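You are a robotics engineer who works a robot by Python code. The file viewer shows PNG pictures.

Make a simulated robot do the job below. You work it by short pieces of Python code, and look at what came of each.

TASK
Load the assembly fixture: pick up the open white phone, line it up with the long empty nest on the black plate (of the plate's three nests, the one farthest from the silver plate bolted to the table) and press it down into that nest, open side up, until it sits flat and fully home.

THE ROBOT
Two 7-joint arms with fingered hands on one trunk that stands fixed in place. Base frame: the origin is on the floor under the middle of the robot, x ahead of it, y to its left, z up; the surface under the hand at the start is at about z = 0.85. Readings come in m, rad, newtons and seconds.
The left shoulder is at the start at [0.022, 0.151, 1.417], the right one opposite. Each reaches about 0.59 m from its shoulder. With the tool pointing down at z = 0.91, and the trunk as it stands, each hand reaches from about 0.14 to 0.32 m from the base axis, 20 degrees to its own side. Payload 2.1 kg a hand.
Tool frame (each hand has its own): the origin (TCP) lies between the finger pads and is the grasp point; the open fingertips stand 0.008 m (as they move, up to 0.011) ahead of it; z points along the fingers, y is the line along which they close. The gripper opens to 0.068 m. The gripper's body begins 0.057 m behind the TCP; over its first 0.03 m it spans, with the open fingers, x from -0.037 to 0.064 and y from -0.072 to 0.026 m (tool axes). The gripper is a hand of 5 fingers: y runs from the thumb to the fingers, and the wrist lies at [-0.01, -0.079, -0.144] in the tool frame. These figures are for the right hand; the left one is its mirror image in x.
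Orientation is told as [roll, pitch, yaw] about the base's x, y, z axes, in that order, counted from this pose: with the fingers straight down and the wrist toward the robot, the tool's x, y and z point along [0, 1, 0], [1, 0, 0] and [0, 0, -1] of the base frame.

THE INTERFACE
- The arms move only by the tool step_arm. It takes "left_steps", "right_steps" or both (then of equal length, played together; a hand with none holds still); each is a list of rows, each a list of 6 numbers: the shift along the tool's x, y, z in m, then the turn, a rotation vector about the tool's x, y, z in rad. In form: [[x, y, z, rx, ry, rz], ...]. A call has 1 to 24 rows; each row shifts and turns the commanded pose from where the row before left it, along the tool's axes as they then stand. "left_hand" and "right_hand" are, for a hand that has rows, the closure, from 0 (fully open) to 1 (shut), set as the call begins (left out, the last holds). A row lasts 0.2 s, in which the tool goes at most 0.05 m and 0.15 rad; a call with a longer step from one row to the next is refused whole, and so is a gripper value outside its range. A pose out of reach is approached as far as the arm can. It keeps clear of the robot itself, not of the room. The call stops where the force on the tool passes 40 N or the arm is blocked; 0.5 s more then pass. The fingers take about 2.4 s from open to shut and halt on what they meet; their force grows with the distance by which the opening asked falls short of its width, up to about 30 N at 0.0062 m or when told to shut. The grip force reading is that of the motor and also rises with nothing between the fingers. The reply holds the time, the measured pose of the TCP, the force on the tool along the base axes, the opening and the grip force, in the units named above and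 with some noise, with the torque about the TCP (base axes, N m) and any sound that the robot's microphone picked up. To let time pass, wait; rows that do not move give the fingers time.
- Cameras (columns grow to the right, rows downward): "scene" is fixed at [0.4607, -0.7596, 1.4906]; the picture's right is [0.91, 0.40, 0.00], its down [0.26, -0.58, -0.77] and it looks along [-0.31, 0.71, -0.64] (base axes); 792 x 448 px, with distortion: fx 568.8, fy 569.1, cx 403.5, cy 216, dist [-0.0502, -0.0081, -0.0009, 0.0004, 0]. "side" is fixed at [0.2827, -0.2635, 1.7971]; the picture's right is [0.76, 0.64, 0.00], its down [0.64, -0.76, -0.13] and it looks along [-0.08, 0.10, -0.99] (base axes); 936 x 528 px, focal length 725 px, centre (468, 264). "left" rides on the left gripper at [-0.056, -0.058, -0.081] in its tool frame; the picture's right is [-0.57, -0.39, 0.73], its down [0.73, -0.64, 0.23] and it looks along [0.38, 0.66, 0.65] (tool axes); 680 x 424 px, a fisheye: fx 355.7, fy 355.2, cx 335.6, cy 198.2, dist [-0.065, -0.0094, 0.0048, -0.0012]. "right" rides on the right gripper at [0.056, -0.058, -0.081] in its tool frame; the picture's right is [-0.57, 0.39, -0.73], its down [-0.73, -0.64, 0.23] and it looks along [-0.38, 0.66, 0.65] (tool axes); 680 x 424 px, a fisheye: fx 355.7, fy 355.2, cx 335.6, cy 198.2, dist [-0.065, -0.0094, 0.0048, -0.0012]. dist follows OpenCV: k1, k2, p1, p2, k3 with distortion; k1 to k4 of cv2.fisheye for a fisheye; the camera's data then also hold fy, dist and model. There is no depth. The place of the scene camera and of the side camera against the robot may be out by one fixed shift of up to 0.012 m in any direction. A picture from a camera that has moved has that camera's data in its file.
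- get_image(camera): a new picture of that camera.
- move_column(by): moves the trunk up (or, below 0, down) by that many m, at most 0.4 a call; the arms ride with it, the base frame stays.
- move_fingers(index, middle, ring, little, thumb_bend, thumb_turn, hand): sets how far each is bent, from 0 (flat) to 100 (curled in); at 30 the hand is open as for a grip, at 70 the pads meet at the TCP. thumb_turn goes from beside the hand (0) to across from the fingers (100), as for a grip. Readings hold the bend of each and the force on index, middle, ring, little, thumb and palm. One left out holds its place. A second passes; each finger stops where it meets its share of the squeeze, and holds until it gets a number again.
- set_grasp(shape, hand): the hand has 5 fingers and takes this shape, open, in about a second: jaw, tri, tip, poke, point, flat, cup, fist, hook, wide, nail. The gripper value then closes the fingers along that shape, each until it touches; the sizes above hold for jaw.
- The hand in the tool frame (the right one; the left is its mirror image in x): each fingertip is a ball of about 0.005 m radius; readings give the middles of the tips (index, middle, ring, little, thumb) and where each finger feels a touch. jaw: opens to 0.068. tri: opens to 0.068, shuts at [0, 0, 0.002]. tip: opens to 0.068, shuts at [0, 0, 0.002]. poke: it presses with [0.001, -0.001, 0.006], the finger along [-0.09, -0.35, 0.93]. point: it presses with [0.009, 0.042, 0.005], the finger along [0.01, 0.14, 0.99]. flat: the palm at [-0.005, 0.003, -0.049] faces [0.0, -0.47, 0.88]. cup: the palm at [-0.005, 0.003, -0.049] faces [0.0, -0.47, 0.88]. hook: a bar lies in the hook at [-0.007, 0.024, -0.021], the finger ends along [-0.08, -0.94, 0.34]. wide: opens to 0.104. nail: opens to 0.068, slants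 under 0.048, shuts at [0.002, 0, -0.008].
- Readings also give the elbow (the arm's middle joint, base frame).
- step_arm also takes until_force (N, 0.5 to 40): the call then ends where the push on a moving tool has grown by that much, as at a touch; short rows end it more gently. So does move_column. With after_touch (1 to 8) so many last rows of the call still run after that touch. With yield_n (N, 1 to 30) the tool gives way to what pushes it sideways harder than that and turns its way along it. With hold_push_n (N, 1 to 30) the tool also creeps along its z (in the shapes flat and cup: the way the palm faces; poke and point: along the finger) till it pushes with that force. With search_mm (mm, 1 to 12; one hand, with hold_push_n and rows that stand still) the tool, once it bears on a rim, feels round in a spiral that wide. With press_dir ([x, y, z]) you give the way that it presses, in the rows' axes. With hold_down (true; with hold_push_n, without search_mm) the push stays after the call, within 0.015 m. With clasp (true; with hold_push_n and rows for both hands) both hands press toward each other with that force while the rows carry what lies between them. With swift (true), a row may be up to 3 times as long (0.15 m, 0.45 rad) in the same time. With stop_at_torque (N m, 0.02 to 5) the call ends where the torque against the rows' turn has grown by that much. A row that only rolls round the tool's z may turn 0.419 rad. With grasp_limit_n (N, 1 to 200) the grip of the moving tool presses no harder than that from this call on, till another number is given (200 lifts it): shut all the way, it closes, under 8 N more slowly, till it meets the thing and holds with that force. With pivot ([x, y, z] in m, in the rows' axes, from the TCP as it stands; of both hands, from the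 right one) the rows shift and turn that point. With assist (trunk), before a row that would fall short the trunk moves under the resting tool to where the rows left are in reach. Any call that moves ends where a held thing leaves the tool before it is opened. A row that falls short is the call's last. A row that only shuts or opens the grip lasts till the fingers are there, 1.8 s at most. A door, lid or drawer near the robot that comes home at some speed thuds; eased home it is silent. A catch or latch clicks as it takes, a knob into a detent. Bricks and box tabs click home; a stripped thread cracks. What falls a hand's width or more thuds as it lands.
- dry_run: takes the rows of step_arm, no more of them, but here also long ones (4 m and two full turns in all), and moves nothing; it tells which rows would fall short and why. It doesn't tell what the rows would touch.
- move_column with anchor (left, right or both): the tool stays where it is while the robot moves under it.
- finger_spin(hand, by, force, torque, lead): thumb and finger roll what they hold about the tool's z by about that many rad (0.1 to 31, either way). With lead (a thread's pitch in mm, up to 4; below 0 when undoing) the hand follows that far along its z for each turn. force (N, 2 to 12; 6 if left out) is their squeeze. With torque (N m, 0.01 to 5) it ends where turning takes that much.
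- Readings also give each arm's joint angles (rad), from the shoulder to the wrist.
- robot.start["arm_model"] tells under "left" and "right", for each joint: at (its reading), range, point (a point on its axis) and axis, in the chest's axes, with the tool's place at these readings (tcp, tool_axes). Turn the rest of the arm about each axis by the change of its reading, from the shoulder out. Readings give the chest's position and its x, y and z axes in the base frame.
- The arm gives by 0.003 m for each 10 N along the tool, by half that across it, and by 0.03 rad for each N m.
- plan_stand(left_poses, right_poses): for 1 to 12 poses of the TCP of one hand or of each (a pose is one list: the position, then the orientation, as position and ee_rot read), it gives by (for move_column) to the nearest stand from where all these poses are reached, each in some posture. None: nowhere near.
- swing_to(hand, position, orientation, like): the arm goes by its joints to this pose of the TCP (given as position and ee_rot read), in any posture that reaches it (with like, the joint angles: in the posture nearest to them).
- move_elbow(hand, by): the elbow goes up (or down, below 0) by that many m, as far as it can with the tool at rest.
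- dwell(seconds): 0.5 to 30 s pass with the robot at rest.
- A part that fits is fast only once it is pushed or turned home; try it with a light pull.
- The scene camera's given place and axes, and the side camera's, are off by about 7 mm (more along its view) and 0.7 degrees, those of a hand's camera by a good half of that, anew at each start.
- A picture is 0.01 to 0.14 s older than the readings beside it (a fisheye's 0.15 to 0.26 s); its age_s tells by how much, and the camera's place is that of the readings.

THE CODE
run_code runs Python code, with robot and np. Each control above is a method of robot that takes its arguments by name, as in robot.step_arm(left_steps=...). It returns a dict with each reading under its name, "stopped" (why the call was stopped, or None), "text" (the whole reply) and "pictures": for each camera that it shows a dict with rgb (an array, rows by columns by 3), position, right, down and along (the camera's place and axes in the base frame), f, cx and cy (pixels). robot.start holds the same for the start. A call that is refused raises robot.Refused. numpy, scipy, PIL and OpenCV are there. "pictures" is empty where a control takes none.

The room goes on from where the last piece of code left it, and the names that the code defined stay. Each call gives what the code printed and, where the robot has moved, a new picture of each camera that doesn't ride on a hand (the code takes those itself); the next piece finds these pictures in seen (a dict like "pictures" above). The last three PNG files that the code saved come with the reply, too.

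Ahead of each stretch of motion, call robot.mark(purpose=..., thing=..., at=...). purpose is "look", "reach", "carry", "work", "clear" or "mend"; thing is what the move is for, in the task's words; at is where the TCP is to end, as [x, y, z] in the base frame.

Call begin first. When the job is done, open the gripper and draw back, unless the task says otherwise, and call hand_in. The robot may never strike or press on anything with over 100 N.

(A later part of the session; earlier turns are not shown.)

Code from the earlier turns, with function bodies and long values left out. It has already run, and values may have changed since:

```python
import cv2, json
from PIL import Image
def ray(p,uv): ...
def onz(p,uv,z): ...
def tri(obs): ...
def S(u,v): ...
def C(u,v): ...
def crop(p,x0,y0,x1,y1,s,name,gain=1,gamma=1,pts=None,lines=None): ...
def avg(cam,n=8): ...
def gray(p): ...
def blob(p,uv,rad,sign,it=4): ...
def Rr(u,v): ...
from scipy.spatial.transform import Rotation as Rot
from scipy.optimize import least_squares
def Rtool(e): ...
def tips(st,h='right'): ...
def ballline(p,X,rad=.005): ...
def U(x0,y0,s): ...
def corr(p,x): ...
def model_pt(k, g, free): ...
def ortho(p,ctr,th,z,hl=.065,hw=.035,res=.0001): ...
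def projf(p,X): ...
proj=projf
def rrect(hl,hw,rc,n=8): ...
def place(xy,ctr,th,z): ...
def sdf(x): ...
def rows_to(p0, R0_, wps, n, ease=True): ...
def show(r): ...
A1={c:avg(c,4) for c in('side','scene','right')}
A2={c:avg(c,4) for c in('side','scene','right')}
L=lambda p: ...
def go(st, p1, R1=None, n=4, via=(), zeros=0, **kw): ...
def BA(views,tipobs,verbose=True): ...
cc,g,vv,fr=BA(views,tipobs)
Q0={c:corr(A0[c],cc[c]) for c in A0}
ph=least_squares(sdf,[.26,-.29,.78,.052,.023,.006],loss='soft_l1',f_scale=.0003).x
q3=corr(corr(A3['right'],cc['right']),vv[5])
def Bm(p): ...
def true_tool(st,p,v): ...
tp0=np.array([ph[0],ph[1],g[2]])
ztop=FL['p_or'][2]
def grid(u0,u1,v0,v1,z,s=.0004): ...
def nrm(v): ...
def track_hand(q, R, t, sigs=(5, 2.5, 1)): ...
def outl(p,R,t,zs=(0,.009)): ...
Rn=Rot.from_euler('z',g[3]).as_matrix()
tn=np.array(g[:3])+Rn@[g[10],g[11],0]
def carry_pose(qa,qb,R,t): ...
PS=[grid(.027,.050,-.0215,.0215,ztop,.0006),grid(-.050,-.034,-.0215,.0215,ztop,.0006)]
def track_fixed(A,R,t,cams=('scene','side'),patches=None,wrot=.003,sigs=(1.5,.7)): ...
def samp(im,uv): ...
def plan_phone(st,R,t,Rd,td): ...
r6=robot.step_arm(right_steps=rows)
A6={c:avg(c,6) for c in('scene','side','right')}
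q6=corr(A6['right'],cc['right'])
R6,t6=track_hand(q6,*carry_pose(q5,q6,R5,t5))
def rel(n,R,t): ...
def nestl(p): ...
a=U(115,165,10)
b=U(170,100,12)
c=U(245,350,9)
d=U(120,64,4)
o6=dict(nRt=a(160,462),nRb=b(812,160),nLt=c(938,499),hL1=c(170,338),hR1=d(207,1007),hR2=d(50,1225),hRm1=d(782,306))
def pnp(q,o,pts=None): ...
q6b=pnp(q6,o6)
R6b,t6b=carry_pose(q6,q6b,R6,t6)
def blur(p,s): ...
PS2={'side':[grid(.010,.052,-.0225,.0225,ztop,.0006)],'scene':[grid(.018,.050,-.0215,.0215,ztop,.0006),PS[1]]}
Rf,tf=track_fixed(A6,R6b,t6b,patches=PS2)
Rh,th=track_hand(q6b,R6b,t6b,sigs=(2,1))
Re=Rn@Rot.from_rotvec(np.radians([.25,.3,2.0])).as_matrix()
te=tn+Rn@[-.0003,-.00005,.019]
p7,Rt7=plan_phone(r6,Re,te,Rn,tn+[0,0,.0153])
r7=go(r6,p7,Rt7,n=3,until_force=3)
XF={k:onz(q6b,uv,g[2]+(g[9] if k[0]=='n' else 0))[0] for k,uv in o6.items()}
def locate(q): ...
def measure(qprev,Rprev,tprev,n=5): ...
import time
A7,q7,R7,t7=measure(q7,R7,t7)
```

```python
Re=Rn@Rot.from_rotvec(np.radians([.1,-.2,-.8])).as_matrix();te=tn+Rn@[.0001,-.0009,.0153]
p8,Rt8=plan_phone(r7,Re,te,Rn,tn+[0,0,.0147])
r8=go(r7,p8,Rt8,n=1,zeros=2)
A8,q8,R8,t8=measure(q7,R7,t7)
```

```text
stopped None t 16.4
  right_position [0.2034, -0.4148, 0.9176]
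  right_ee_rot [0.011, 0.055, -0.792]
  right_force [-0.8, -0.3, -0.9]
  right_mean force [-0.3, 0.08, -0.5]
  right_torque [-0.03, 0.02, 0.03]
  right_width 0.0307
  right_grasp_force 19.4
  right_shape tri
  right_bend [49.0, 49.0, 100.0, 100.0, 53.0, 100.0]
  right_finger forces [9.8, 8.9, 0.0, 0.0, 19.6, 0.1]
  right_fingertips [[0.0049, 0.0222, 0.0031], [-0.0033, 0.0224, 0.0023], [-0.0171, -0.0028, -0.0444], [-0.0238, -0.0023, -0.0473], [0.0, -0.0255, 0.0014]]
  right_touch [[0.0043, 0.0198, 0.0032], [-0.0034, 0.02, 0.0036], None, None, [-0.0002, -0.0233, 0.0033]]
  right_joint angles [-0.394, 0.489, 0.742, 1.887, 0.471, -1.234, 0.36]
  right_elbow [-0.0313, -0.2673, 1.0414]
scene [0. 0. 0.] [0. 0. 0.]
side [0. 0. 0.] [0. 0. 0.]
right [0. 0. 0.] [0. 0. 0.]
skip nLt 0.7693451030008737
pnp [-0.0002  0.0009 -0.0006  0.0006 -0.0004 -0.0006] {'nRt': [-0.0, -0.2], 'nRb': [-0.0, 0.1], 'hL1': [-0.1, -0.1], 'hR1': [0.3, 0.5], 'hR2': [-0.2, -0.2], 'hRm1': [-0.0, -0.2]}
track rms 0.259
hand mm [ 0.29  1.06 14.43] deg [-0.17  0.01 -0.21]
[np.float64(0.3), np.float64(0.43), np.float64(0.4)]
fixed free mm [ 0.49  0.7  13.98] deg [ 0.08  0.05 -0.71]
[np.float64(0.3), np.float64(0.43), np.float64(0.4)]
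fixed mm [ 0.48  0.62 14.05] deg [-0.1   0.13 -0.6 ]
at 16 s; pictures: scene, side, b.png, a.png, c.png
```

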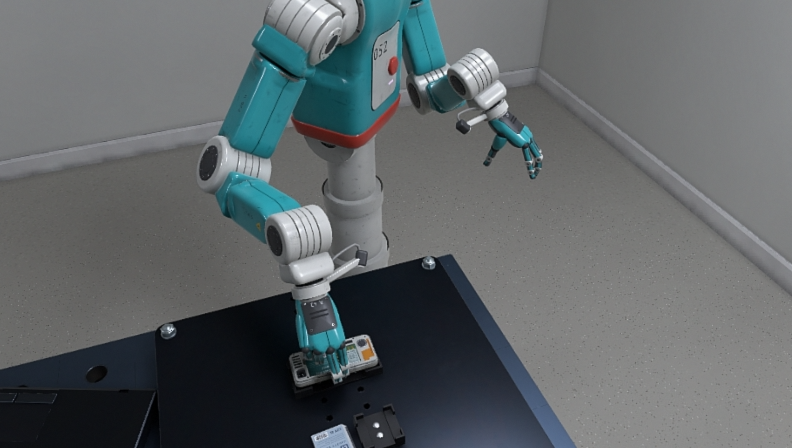

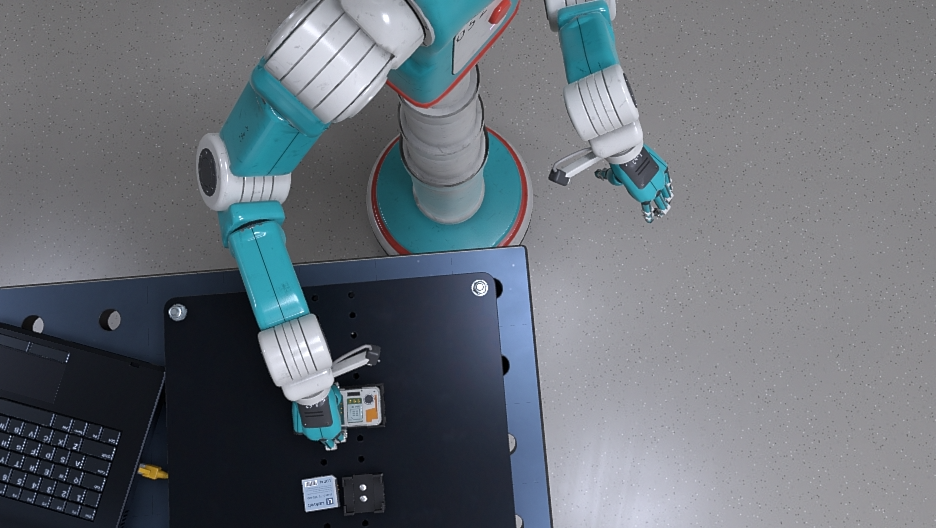

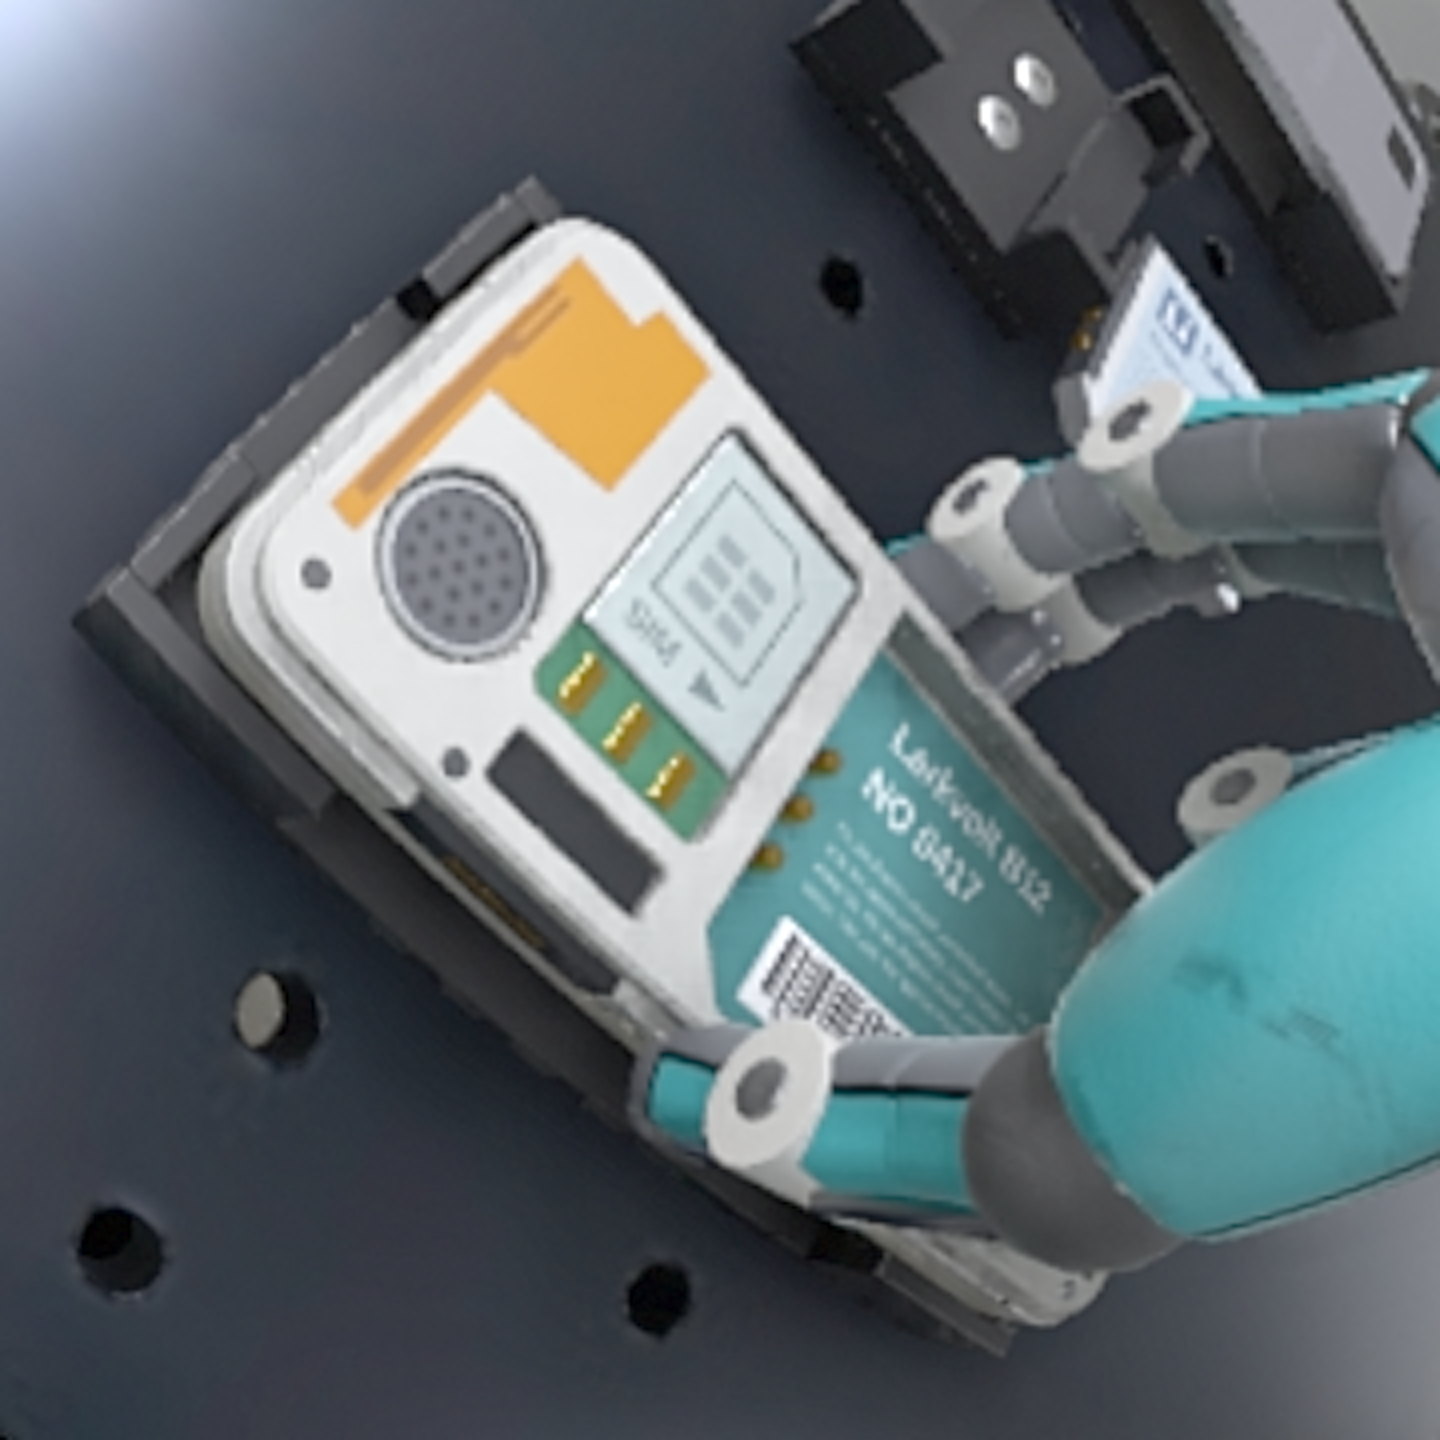

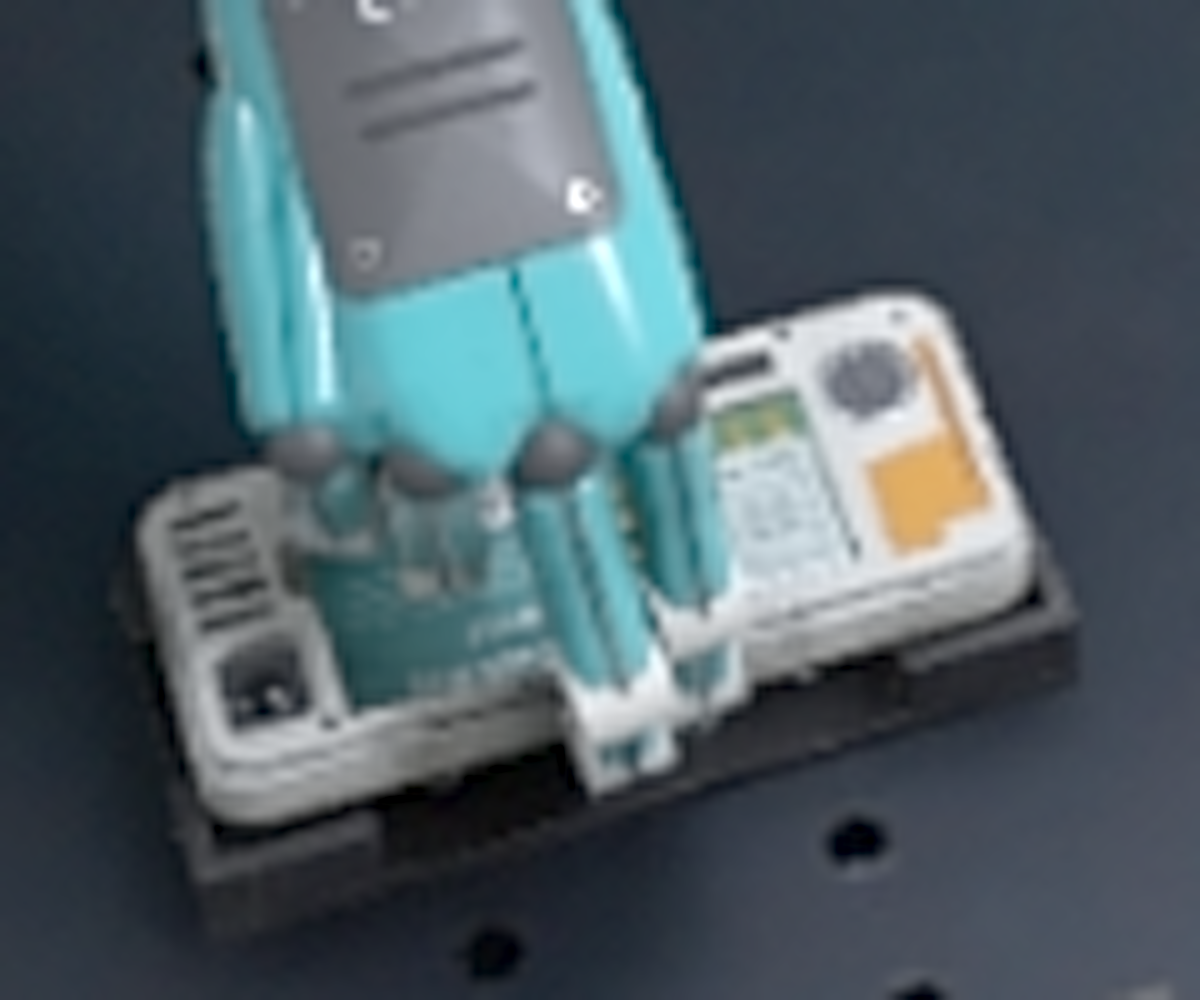

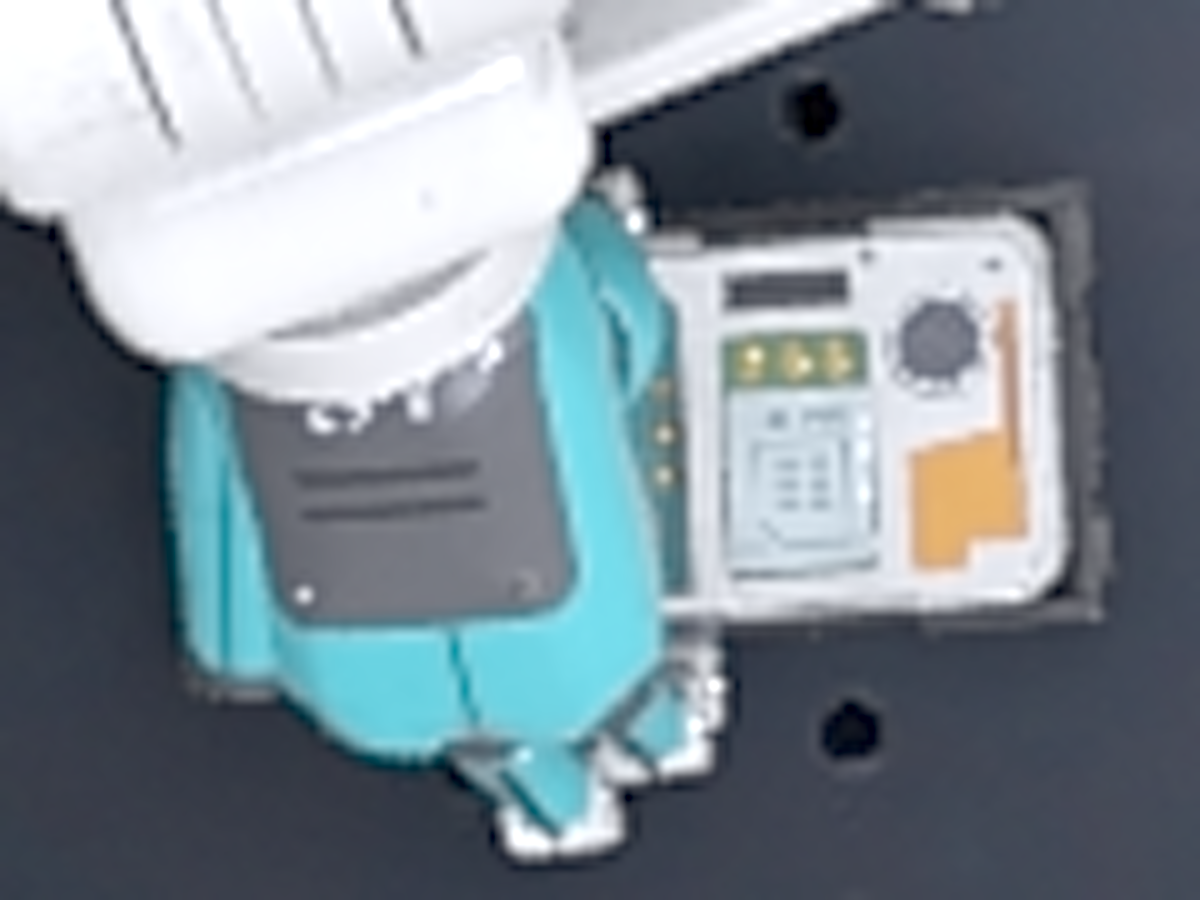

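```python
def wrows(st,steps):
    # steps: (du,dv,dz,ru,rv,rz) in nest axes, mm and degrees
    Rt=Rtool(st['right_ee_rot']);out=[]
    for s_ in steps:
        s_=np.array(list(s_)+[0]*(6-len(s_)),float)
        rv=Rt.T@Rn@np.radians(s_[3:]);out.append(np.r_[Rt.T@Rn@s_[:3]/1000,rv].tolist());Rt=Rt@Rot.from_rotvec(rv).as_matrix()
    return out
robot.mark(purpose='work',thing='open white phone',at=[0.2037,-0.4154,0.912])
r9=robot.step_arm(right_steps=wrows(r8,[(-.2,-.65,0,0,0,.4),(0,0,-.5)]+[(0,0,-1)]*8),until_force=8);show(r9)
print([l for l in r9['text'].split('\n') if not l.startswith(('left','right'))])
A9,q9,R9,t9=measure(q8,R8,t8)
```

```text
stopped stopped in row 5 (right hand): the force on the tool changed by as much as was asked; the commanded pose now lies on the row's line, as far along as the tool got t 17.9
  right_position [0.2049, -0.4167, 0.9183]
  right_ee_rot [0.01, 0.057, -0.784]
  right_force [0.7, -0.2, -0.7]
  right_torque [-0.01, -0.02, 0.01]
  right_width 0.0278
  right_grasp_force 20.5
  right_shape tri
  right_bend [51.0, 50.0, 100.0, 100.0, 53.0, 99.0]
  right_finger forces [11.6, 12.4, 0.0, 0.1, 22.0, 0.0]
  right_fingertips [[0.0052, 0.0207, 0.003], [-0.0039, 0.0207, 0.003], [-0.0171, -0.0028, -0.0444], [-0.0238, -0.0023, -0.0473], [0.0013, -0.025, 0.0022]]
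  right_touch [[0.0055, 0.019, 0.0027], [-0.0029, 0.0197, 0.0051], None, None, [0.0003, -0.0231, 0.0023]]
  right_joint angles [-0.391, 0.499, 0.742, 1.878, 0.482, -1.234, 0.351]
  right_elbow [-0.0282, -0.2745, 1.0393]
['time: 17.9', 'trunk travel left (down, up): [-0.456, 0.447]', 'chest position: [0.0122, -0.003, 1.2169]', 'chest axes: [[0.9989, 0.0001, -0.0466], [0.0, 1.0, 0.002], [0.0466, -0.002, 0.9989]]', "stopped in row 5 (right hand): the force on the tool changed by as much as was asked; the commanded pose now lies on the row's line, as far along as the tool got"]
scene [0. 0. 0.] [0. 0. 0.]
side [0. 0. 0.] [0. 0. 0.]
right [0. 0. 0.] [0. 0. 0.]
pnp [ 0.0005  0.0002  0.0002  0.0024 -0.0032 -0.0011] {'nRt': [-0.0, -0.1], 'nRb': [0.3, 0.3], 'nLt': [0.2, -0.7], 'hL1': [-0.0, 0.1], 'hR1': [-0.2, 0.5], 'hR2': [-0.4, -0.1], 'hRm1': [-0.0, -0.1]}
track rms 0.26
hand mm [ 1.47 -1.18 12.82] deg [ 4.44 -4.24 -1.33]
[np.float64(0.35), np.float64(0.45), np.float64(0.48)]
fixed free mm [ 1.8  -0.75 12.95] deg [ 4.37 -5.3  -1.35]
[np.float64(0.35), np.float64(0.45), np.float64(0.48)]
fixed mm [ 1.71 -0.84 13.09] deg [ 4.4  -4.89 -1.14]
at 18 s; pictures: scene, side, b.png, a.png, c.png
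```

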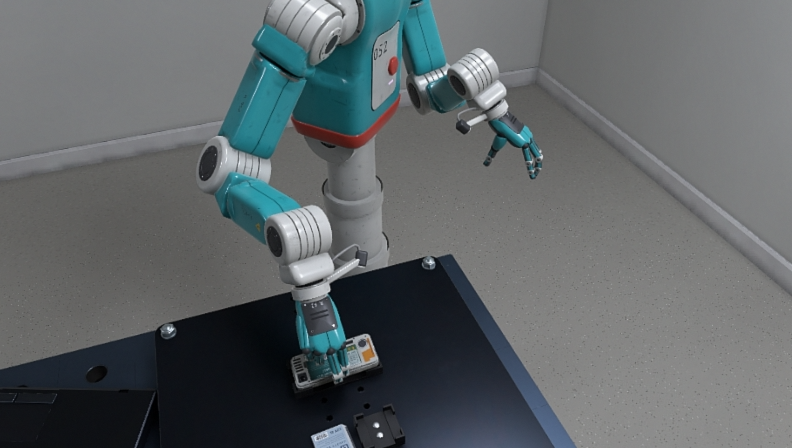

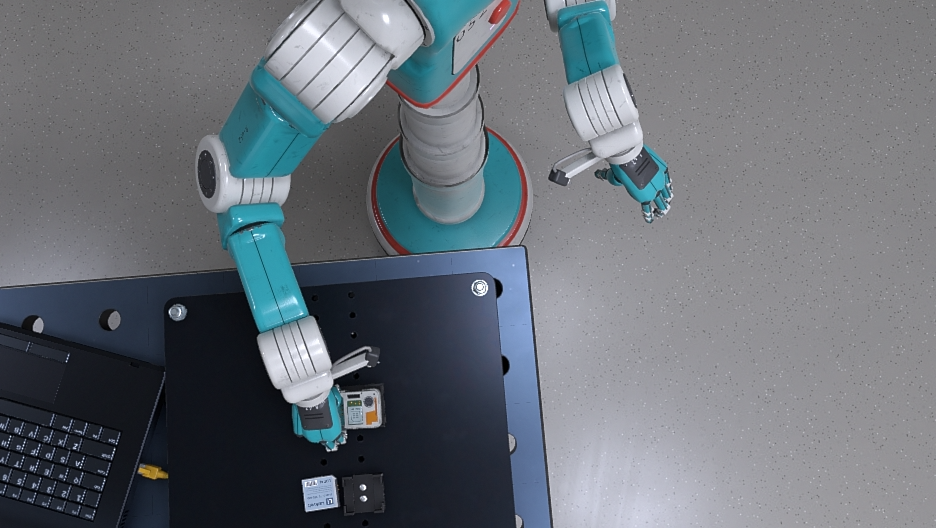

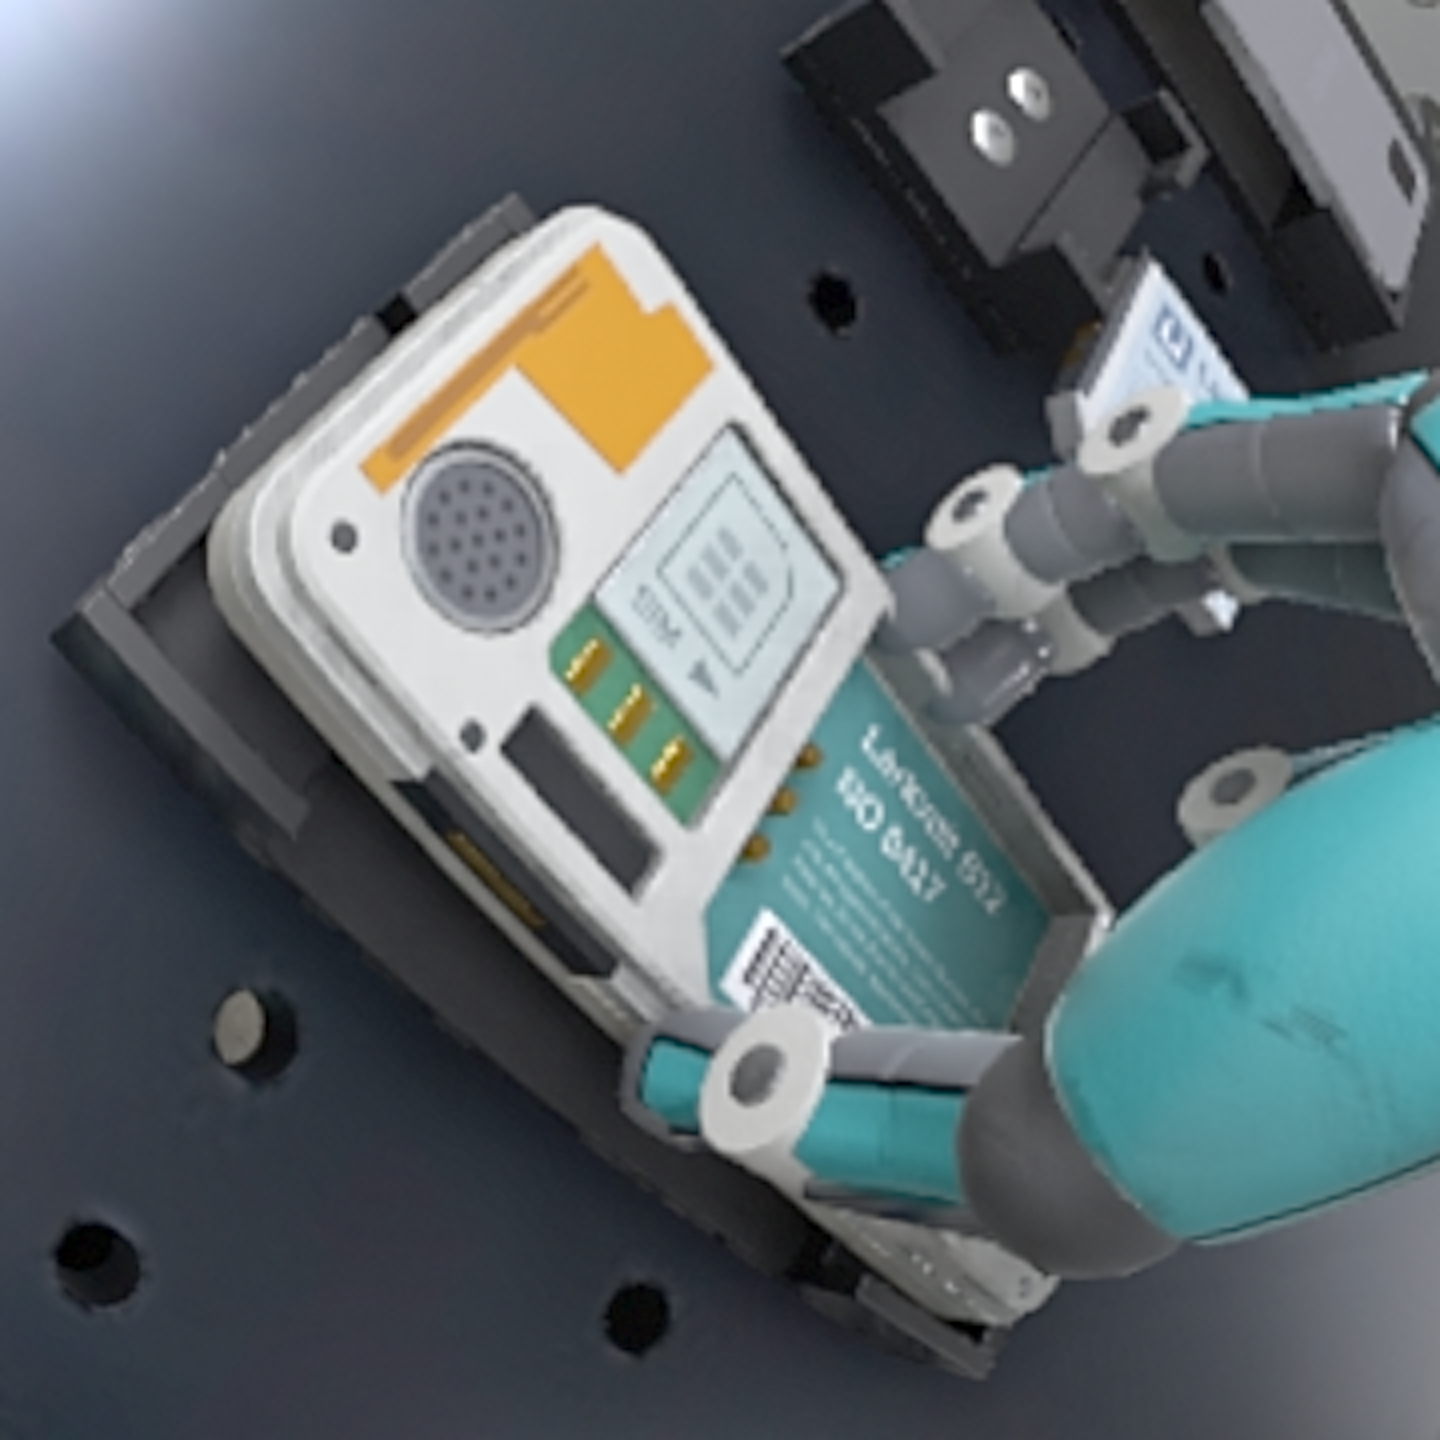

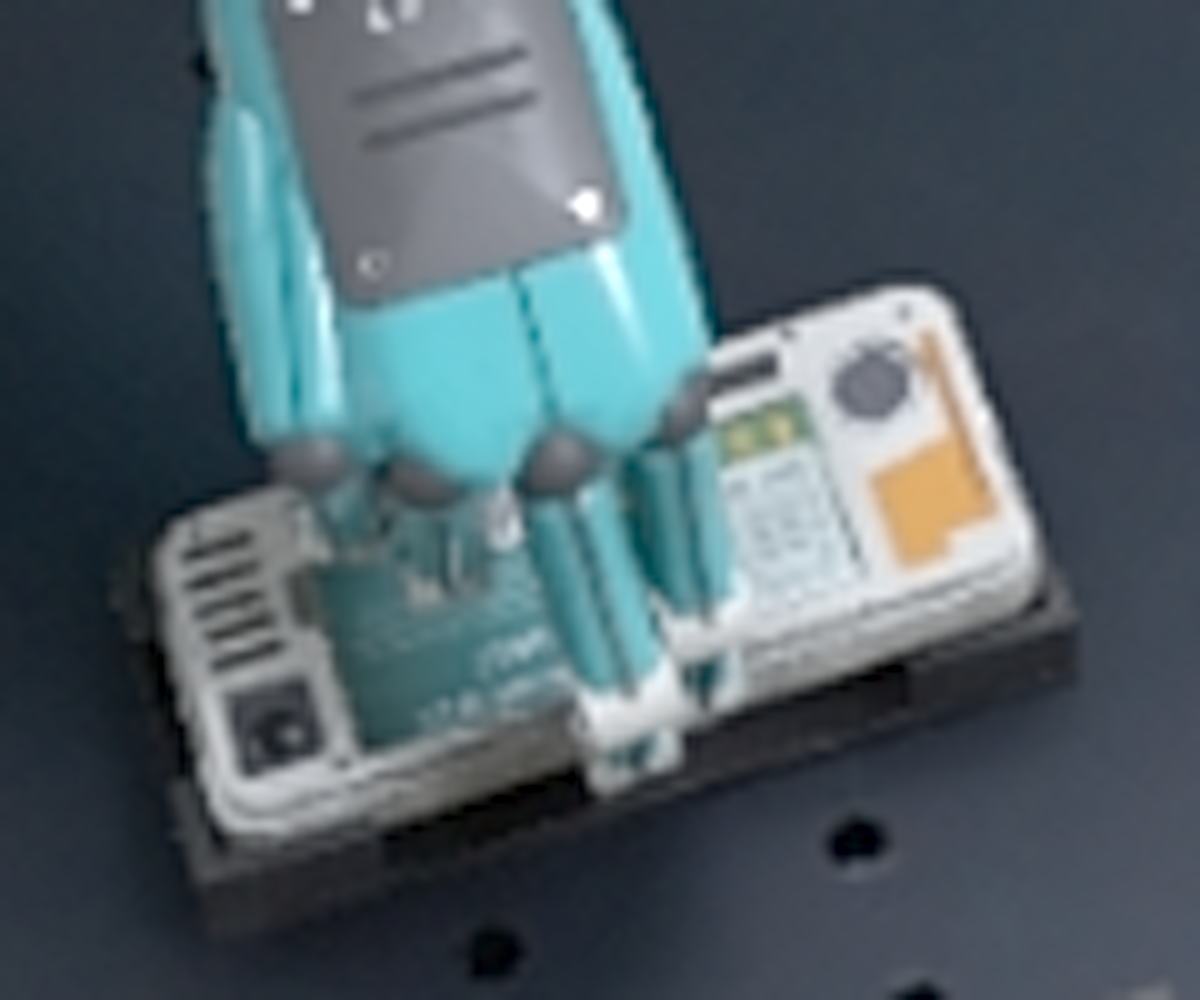

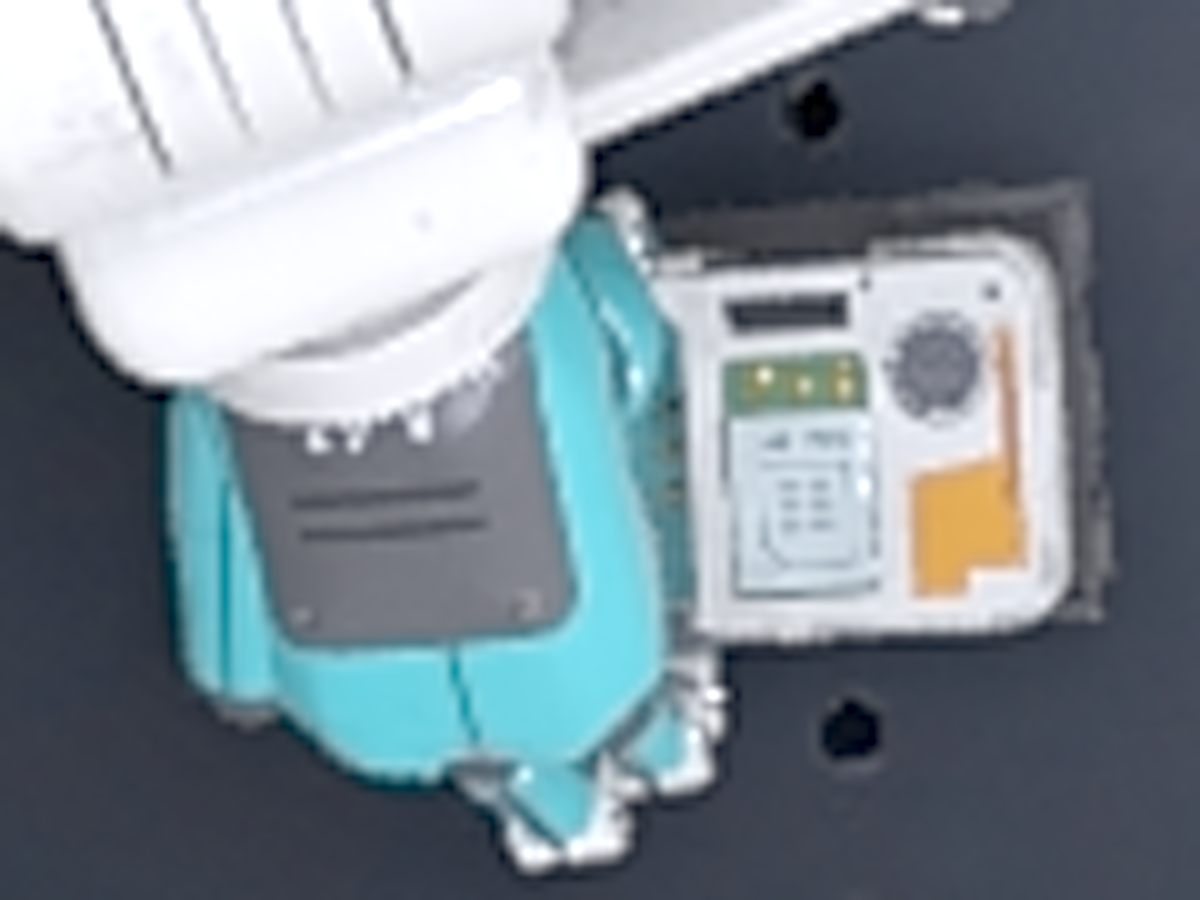

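```python
q1=corr(corr(A1['right'],cc['right']),vv[3]);q2=corr(corr(A2['right'],cc['right']),vv[4])
def og(ps,ctr,th,z,name,gain=1,gam=.8,us=(),vs=()):
    ims=[]
    for p in ps:
        im=(np.clip(ortho(p,ctr,th,z,hw=.03)*gain/255,0,1)**gam*255).astype(np.uint8).copy()
        for u in us:
            for s_ in(1,-1): im[::4,int(round(650+s_*u*10))]=(255,0,0)
        for v in vs:
            for s_ in(1,-1): im[int(round(300+s_*v*10)),::4]=(255,0,0)
        ims.append(im)
    Image.fromarray(np.vstack(ims)).save(name)
og([q2,q3],tp0,ph[2],g[2]+ztop,'a.png',us=[50],vs=[21])
og([q1,Q0['side']],tp0,ph[2],g[2]+.009,'b.png',us=[51.5],vs=[22.5])
og([q6b,q9],tn,g[3],g[2]+g[9],'c.png',gain=2,us=[52],vs=[23])
```

```text
at 18 s; pictures: a.png, b.png, c.png
```

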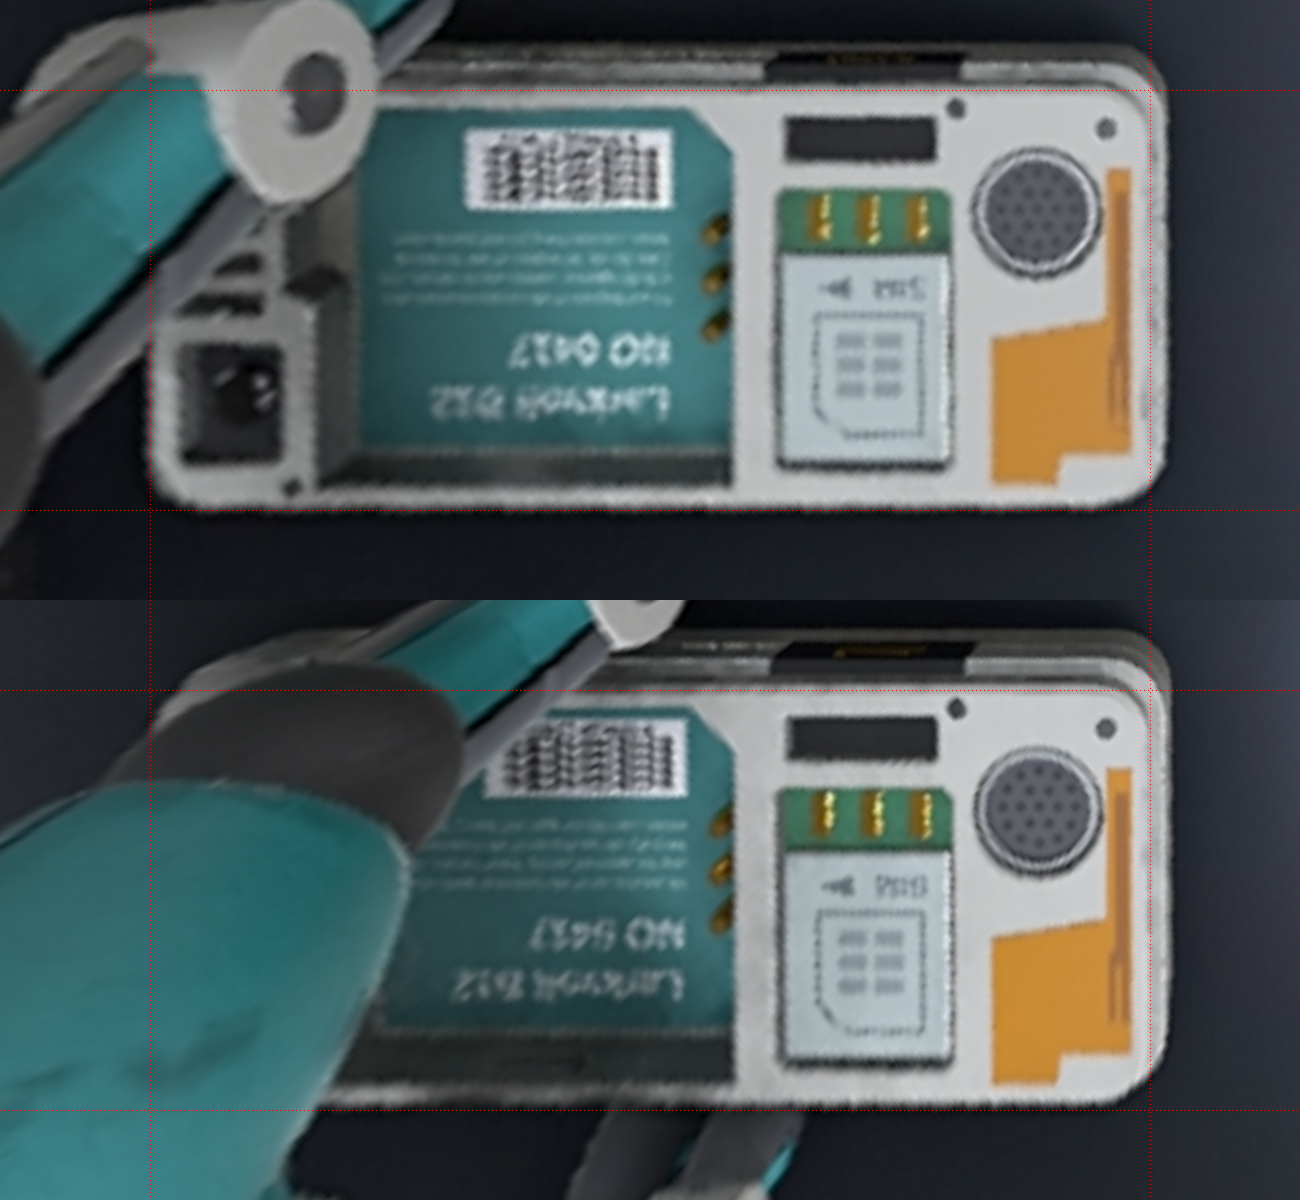

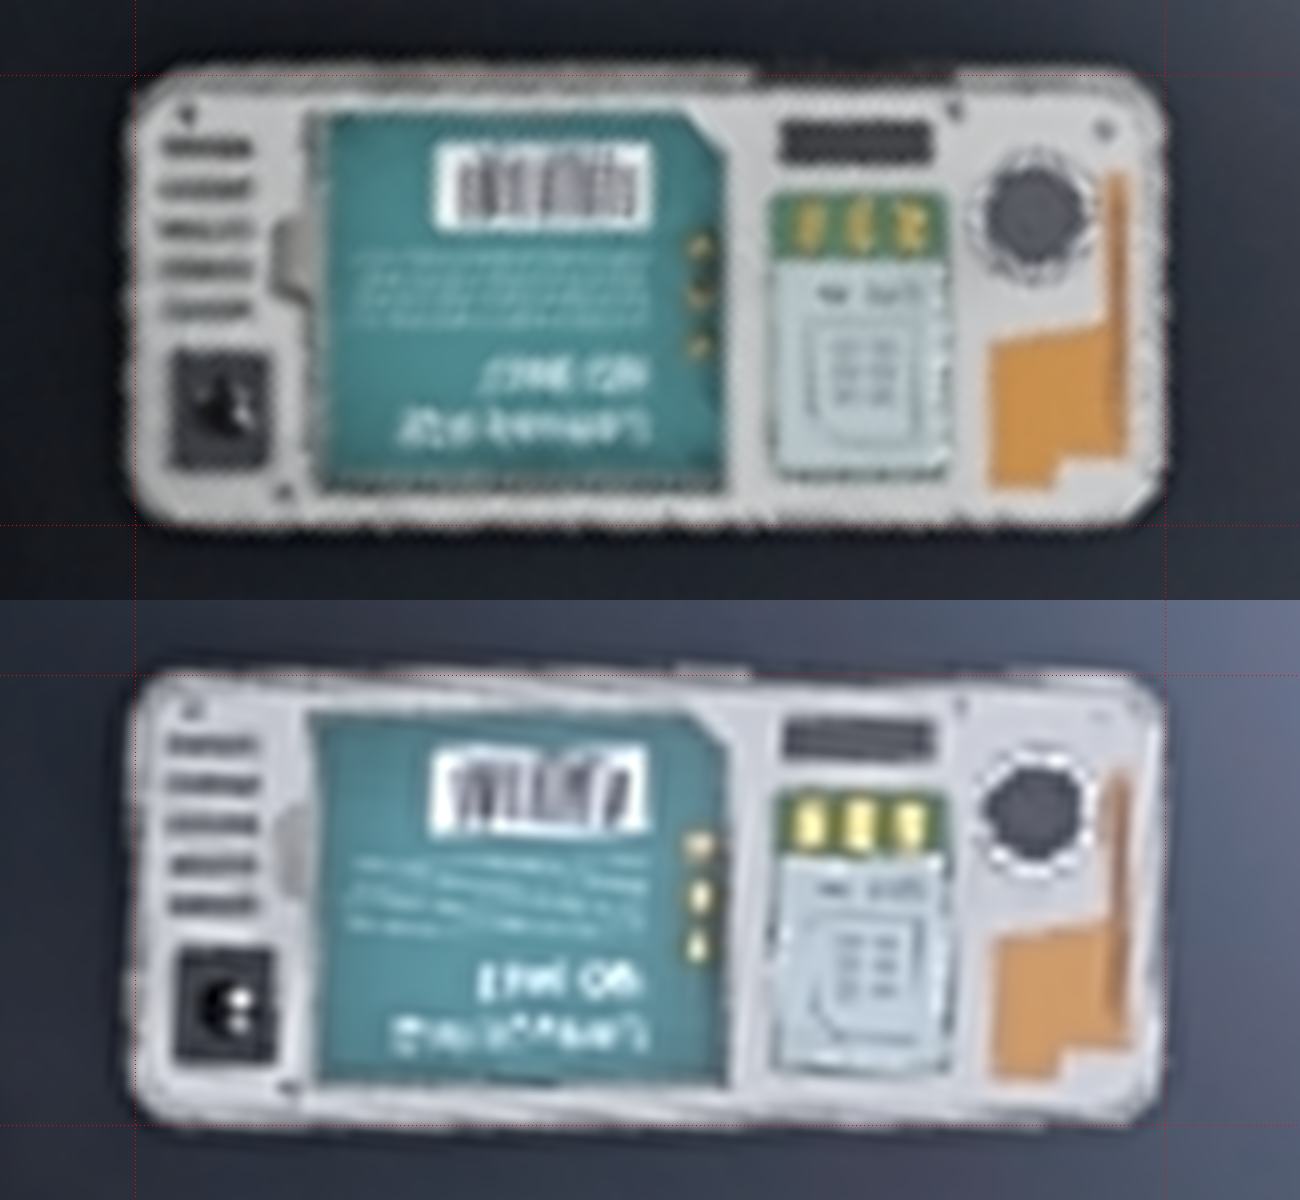

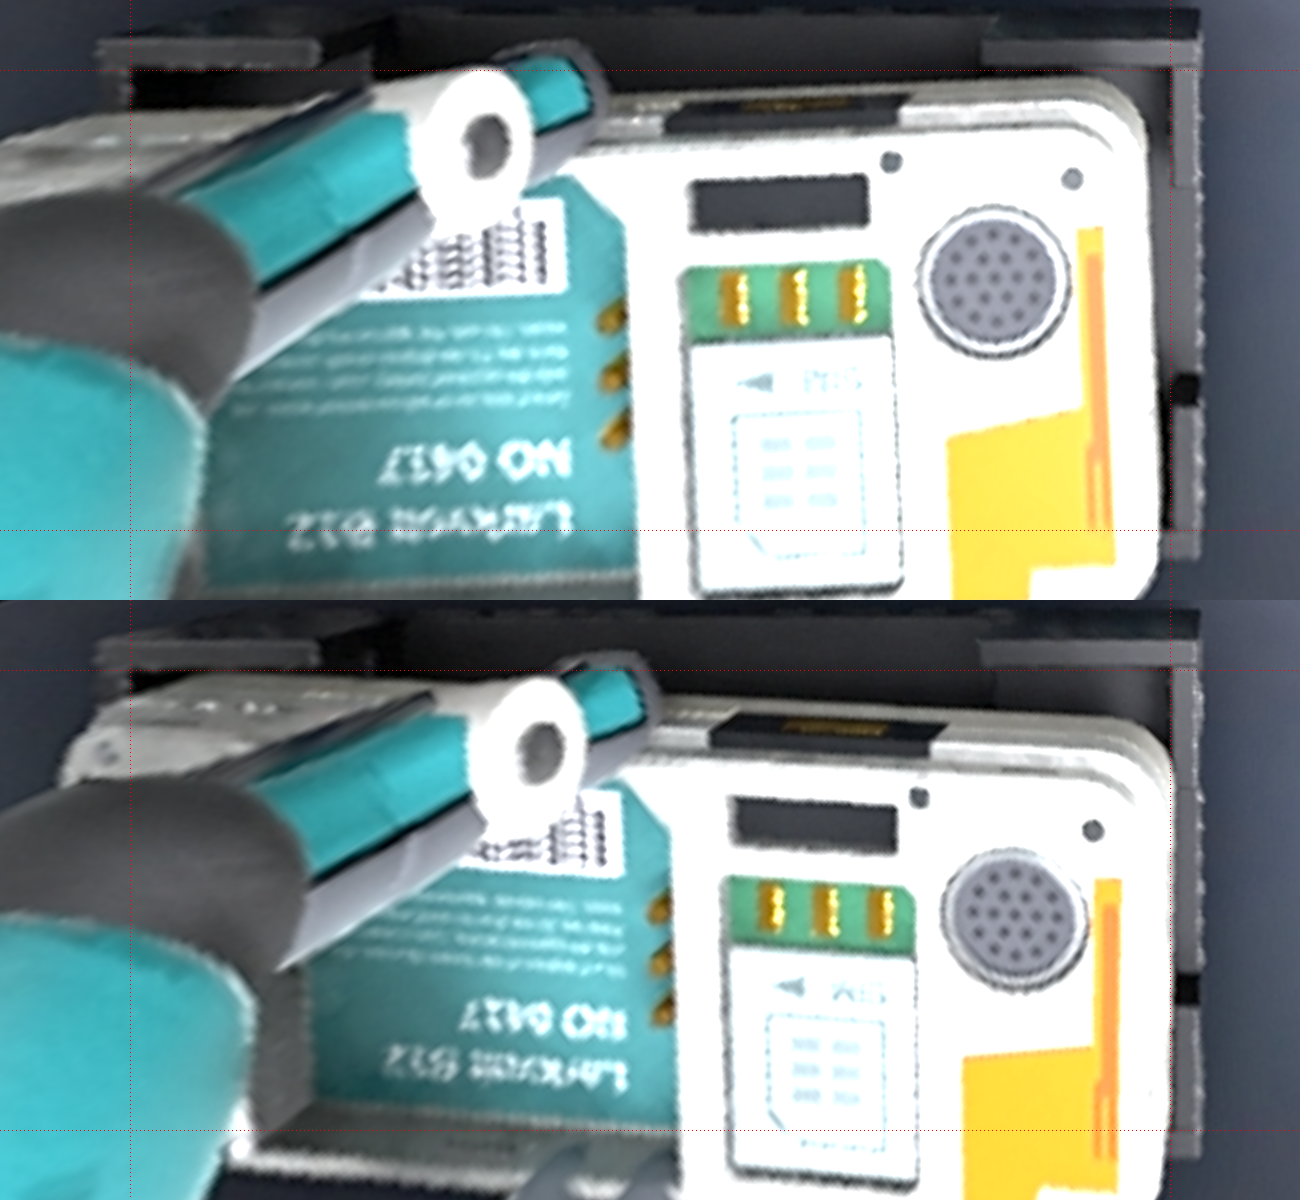

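```python
def pose(u,v,z,ru,rv,rz): return Rn@Rot.from_rotvec(np.radians([ru,rv,rz])).as_matrix(),tn+Rn@(np.array([u,v,z])/1000)
Re,te=pose(1.55,-1.0,12.9,4.4,-4.5,-1.25)
p10,Rt10=plan_phone(r9,Re,te,*pose(-.1,-.4,13.1,0.5,-3.5,0))
print(p10,r9['right_position'])
robot.mark(purpose='mend',thing='open white phone',at=[float(x) for x in p10])
r10=go(r9,p10,Rt10,n=5,zeros=2)
A10,q10,R10,t10=measure(q9,R9,t9)
```

```text
[ 0.203  -0.4167  0.9188] [0.2049, -0.4167, 0.9183]
stopped None t 19.4
  right_position [0.2017, -0.4145, 0.9179]
  right_ee_rot [-0.006, -0.012, -0.768]
  right_force [0.6, 0.6, -0.9]
  right_mean force [-0.18, -0.05, -0.59]
  right_torque [0.01, -0.03, -0.01]
  right_width 0.0278
  right_grasp_force 20.6
  right_shape tri
  right_bend [51.0, 50.0, 100.0, 100.0, 53.0, 100.0]
  right_finger forces [11.6, 12.4, 0.0, 0.1, 22.3, 0.0]
  right_fingertips [[0.0052, 0.0207, 0.003], [-0.0039, 0.0207, 0.003], [-0.0171, -0.0028, -0.0444], [-0.0238, -0.0023, -0.0473], [0.0002, -0.0247, 0.0022]]
  right_touch [[0.0057, 0.0191, 0.0028], [-0.0029, 0.0199, 0.0042], None, None, [-0.0004, -0.0234, 0.0018]]
  right_joint angles [-0.424, 0.452, 0.745, 1.918, 0.438, -1.157, 0.337]
  right_elbow [-0.0416, -0.2638, 1.0412]
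scene [0. 0. 0.] [0. 0. 0.]
side [0. 0. 0.] [0. 0. 0.]
right [0. 0. 0.] [0. 0. 0.]
pnp [-0.0006  0.0008  0.0004  0.0034 -0.0022 -0.0002] {'nRt': [-0.4, 0.0], 'nRb': [0.1, 0.1], 'nLt': [-0.3, -0.4], 'hL1': [0.1, 0.4], 'hR1': [0.5, -0.4], 'hR2': [-0.2, 0.2], 'hRm1': [0.1, -0.0]}
track rms 0.266
hand mm [ 0.47  0.76 11.88] deg [ 0.61 -4.26  0.41]
[np.float64(0.37), np.float64(0.37), np.float64(0.46)]
fixed free mm [ 0.58  0.83 11.72] deg [ 0.92 -4.43  0.53]
[np.float64(0.37), np.float64(0.37), np.float64(0.46)]
fixed mm [ 0.56  0.78 11.77] deg [ 0.72 -4.39  0.55]
at 19 s; pictures: scene, side, b.png, a.png, c.png
```

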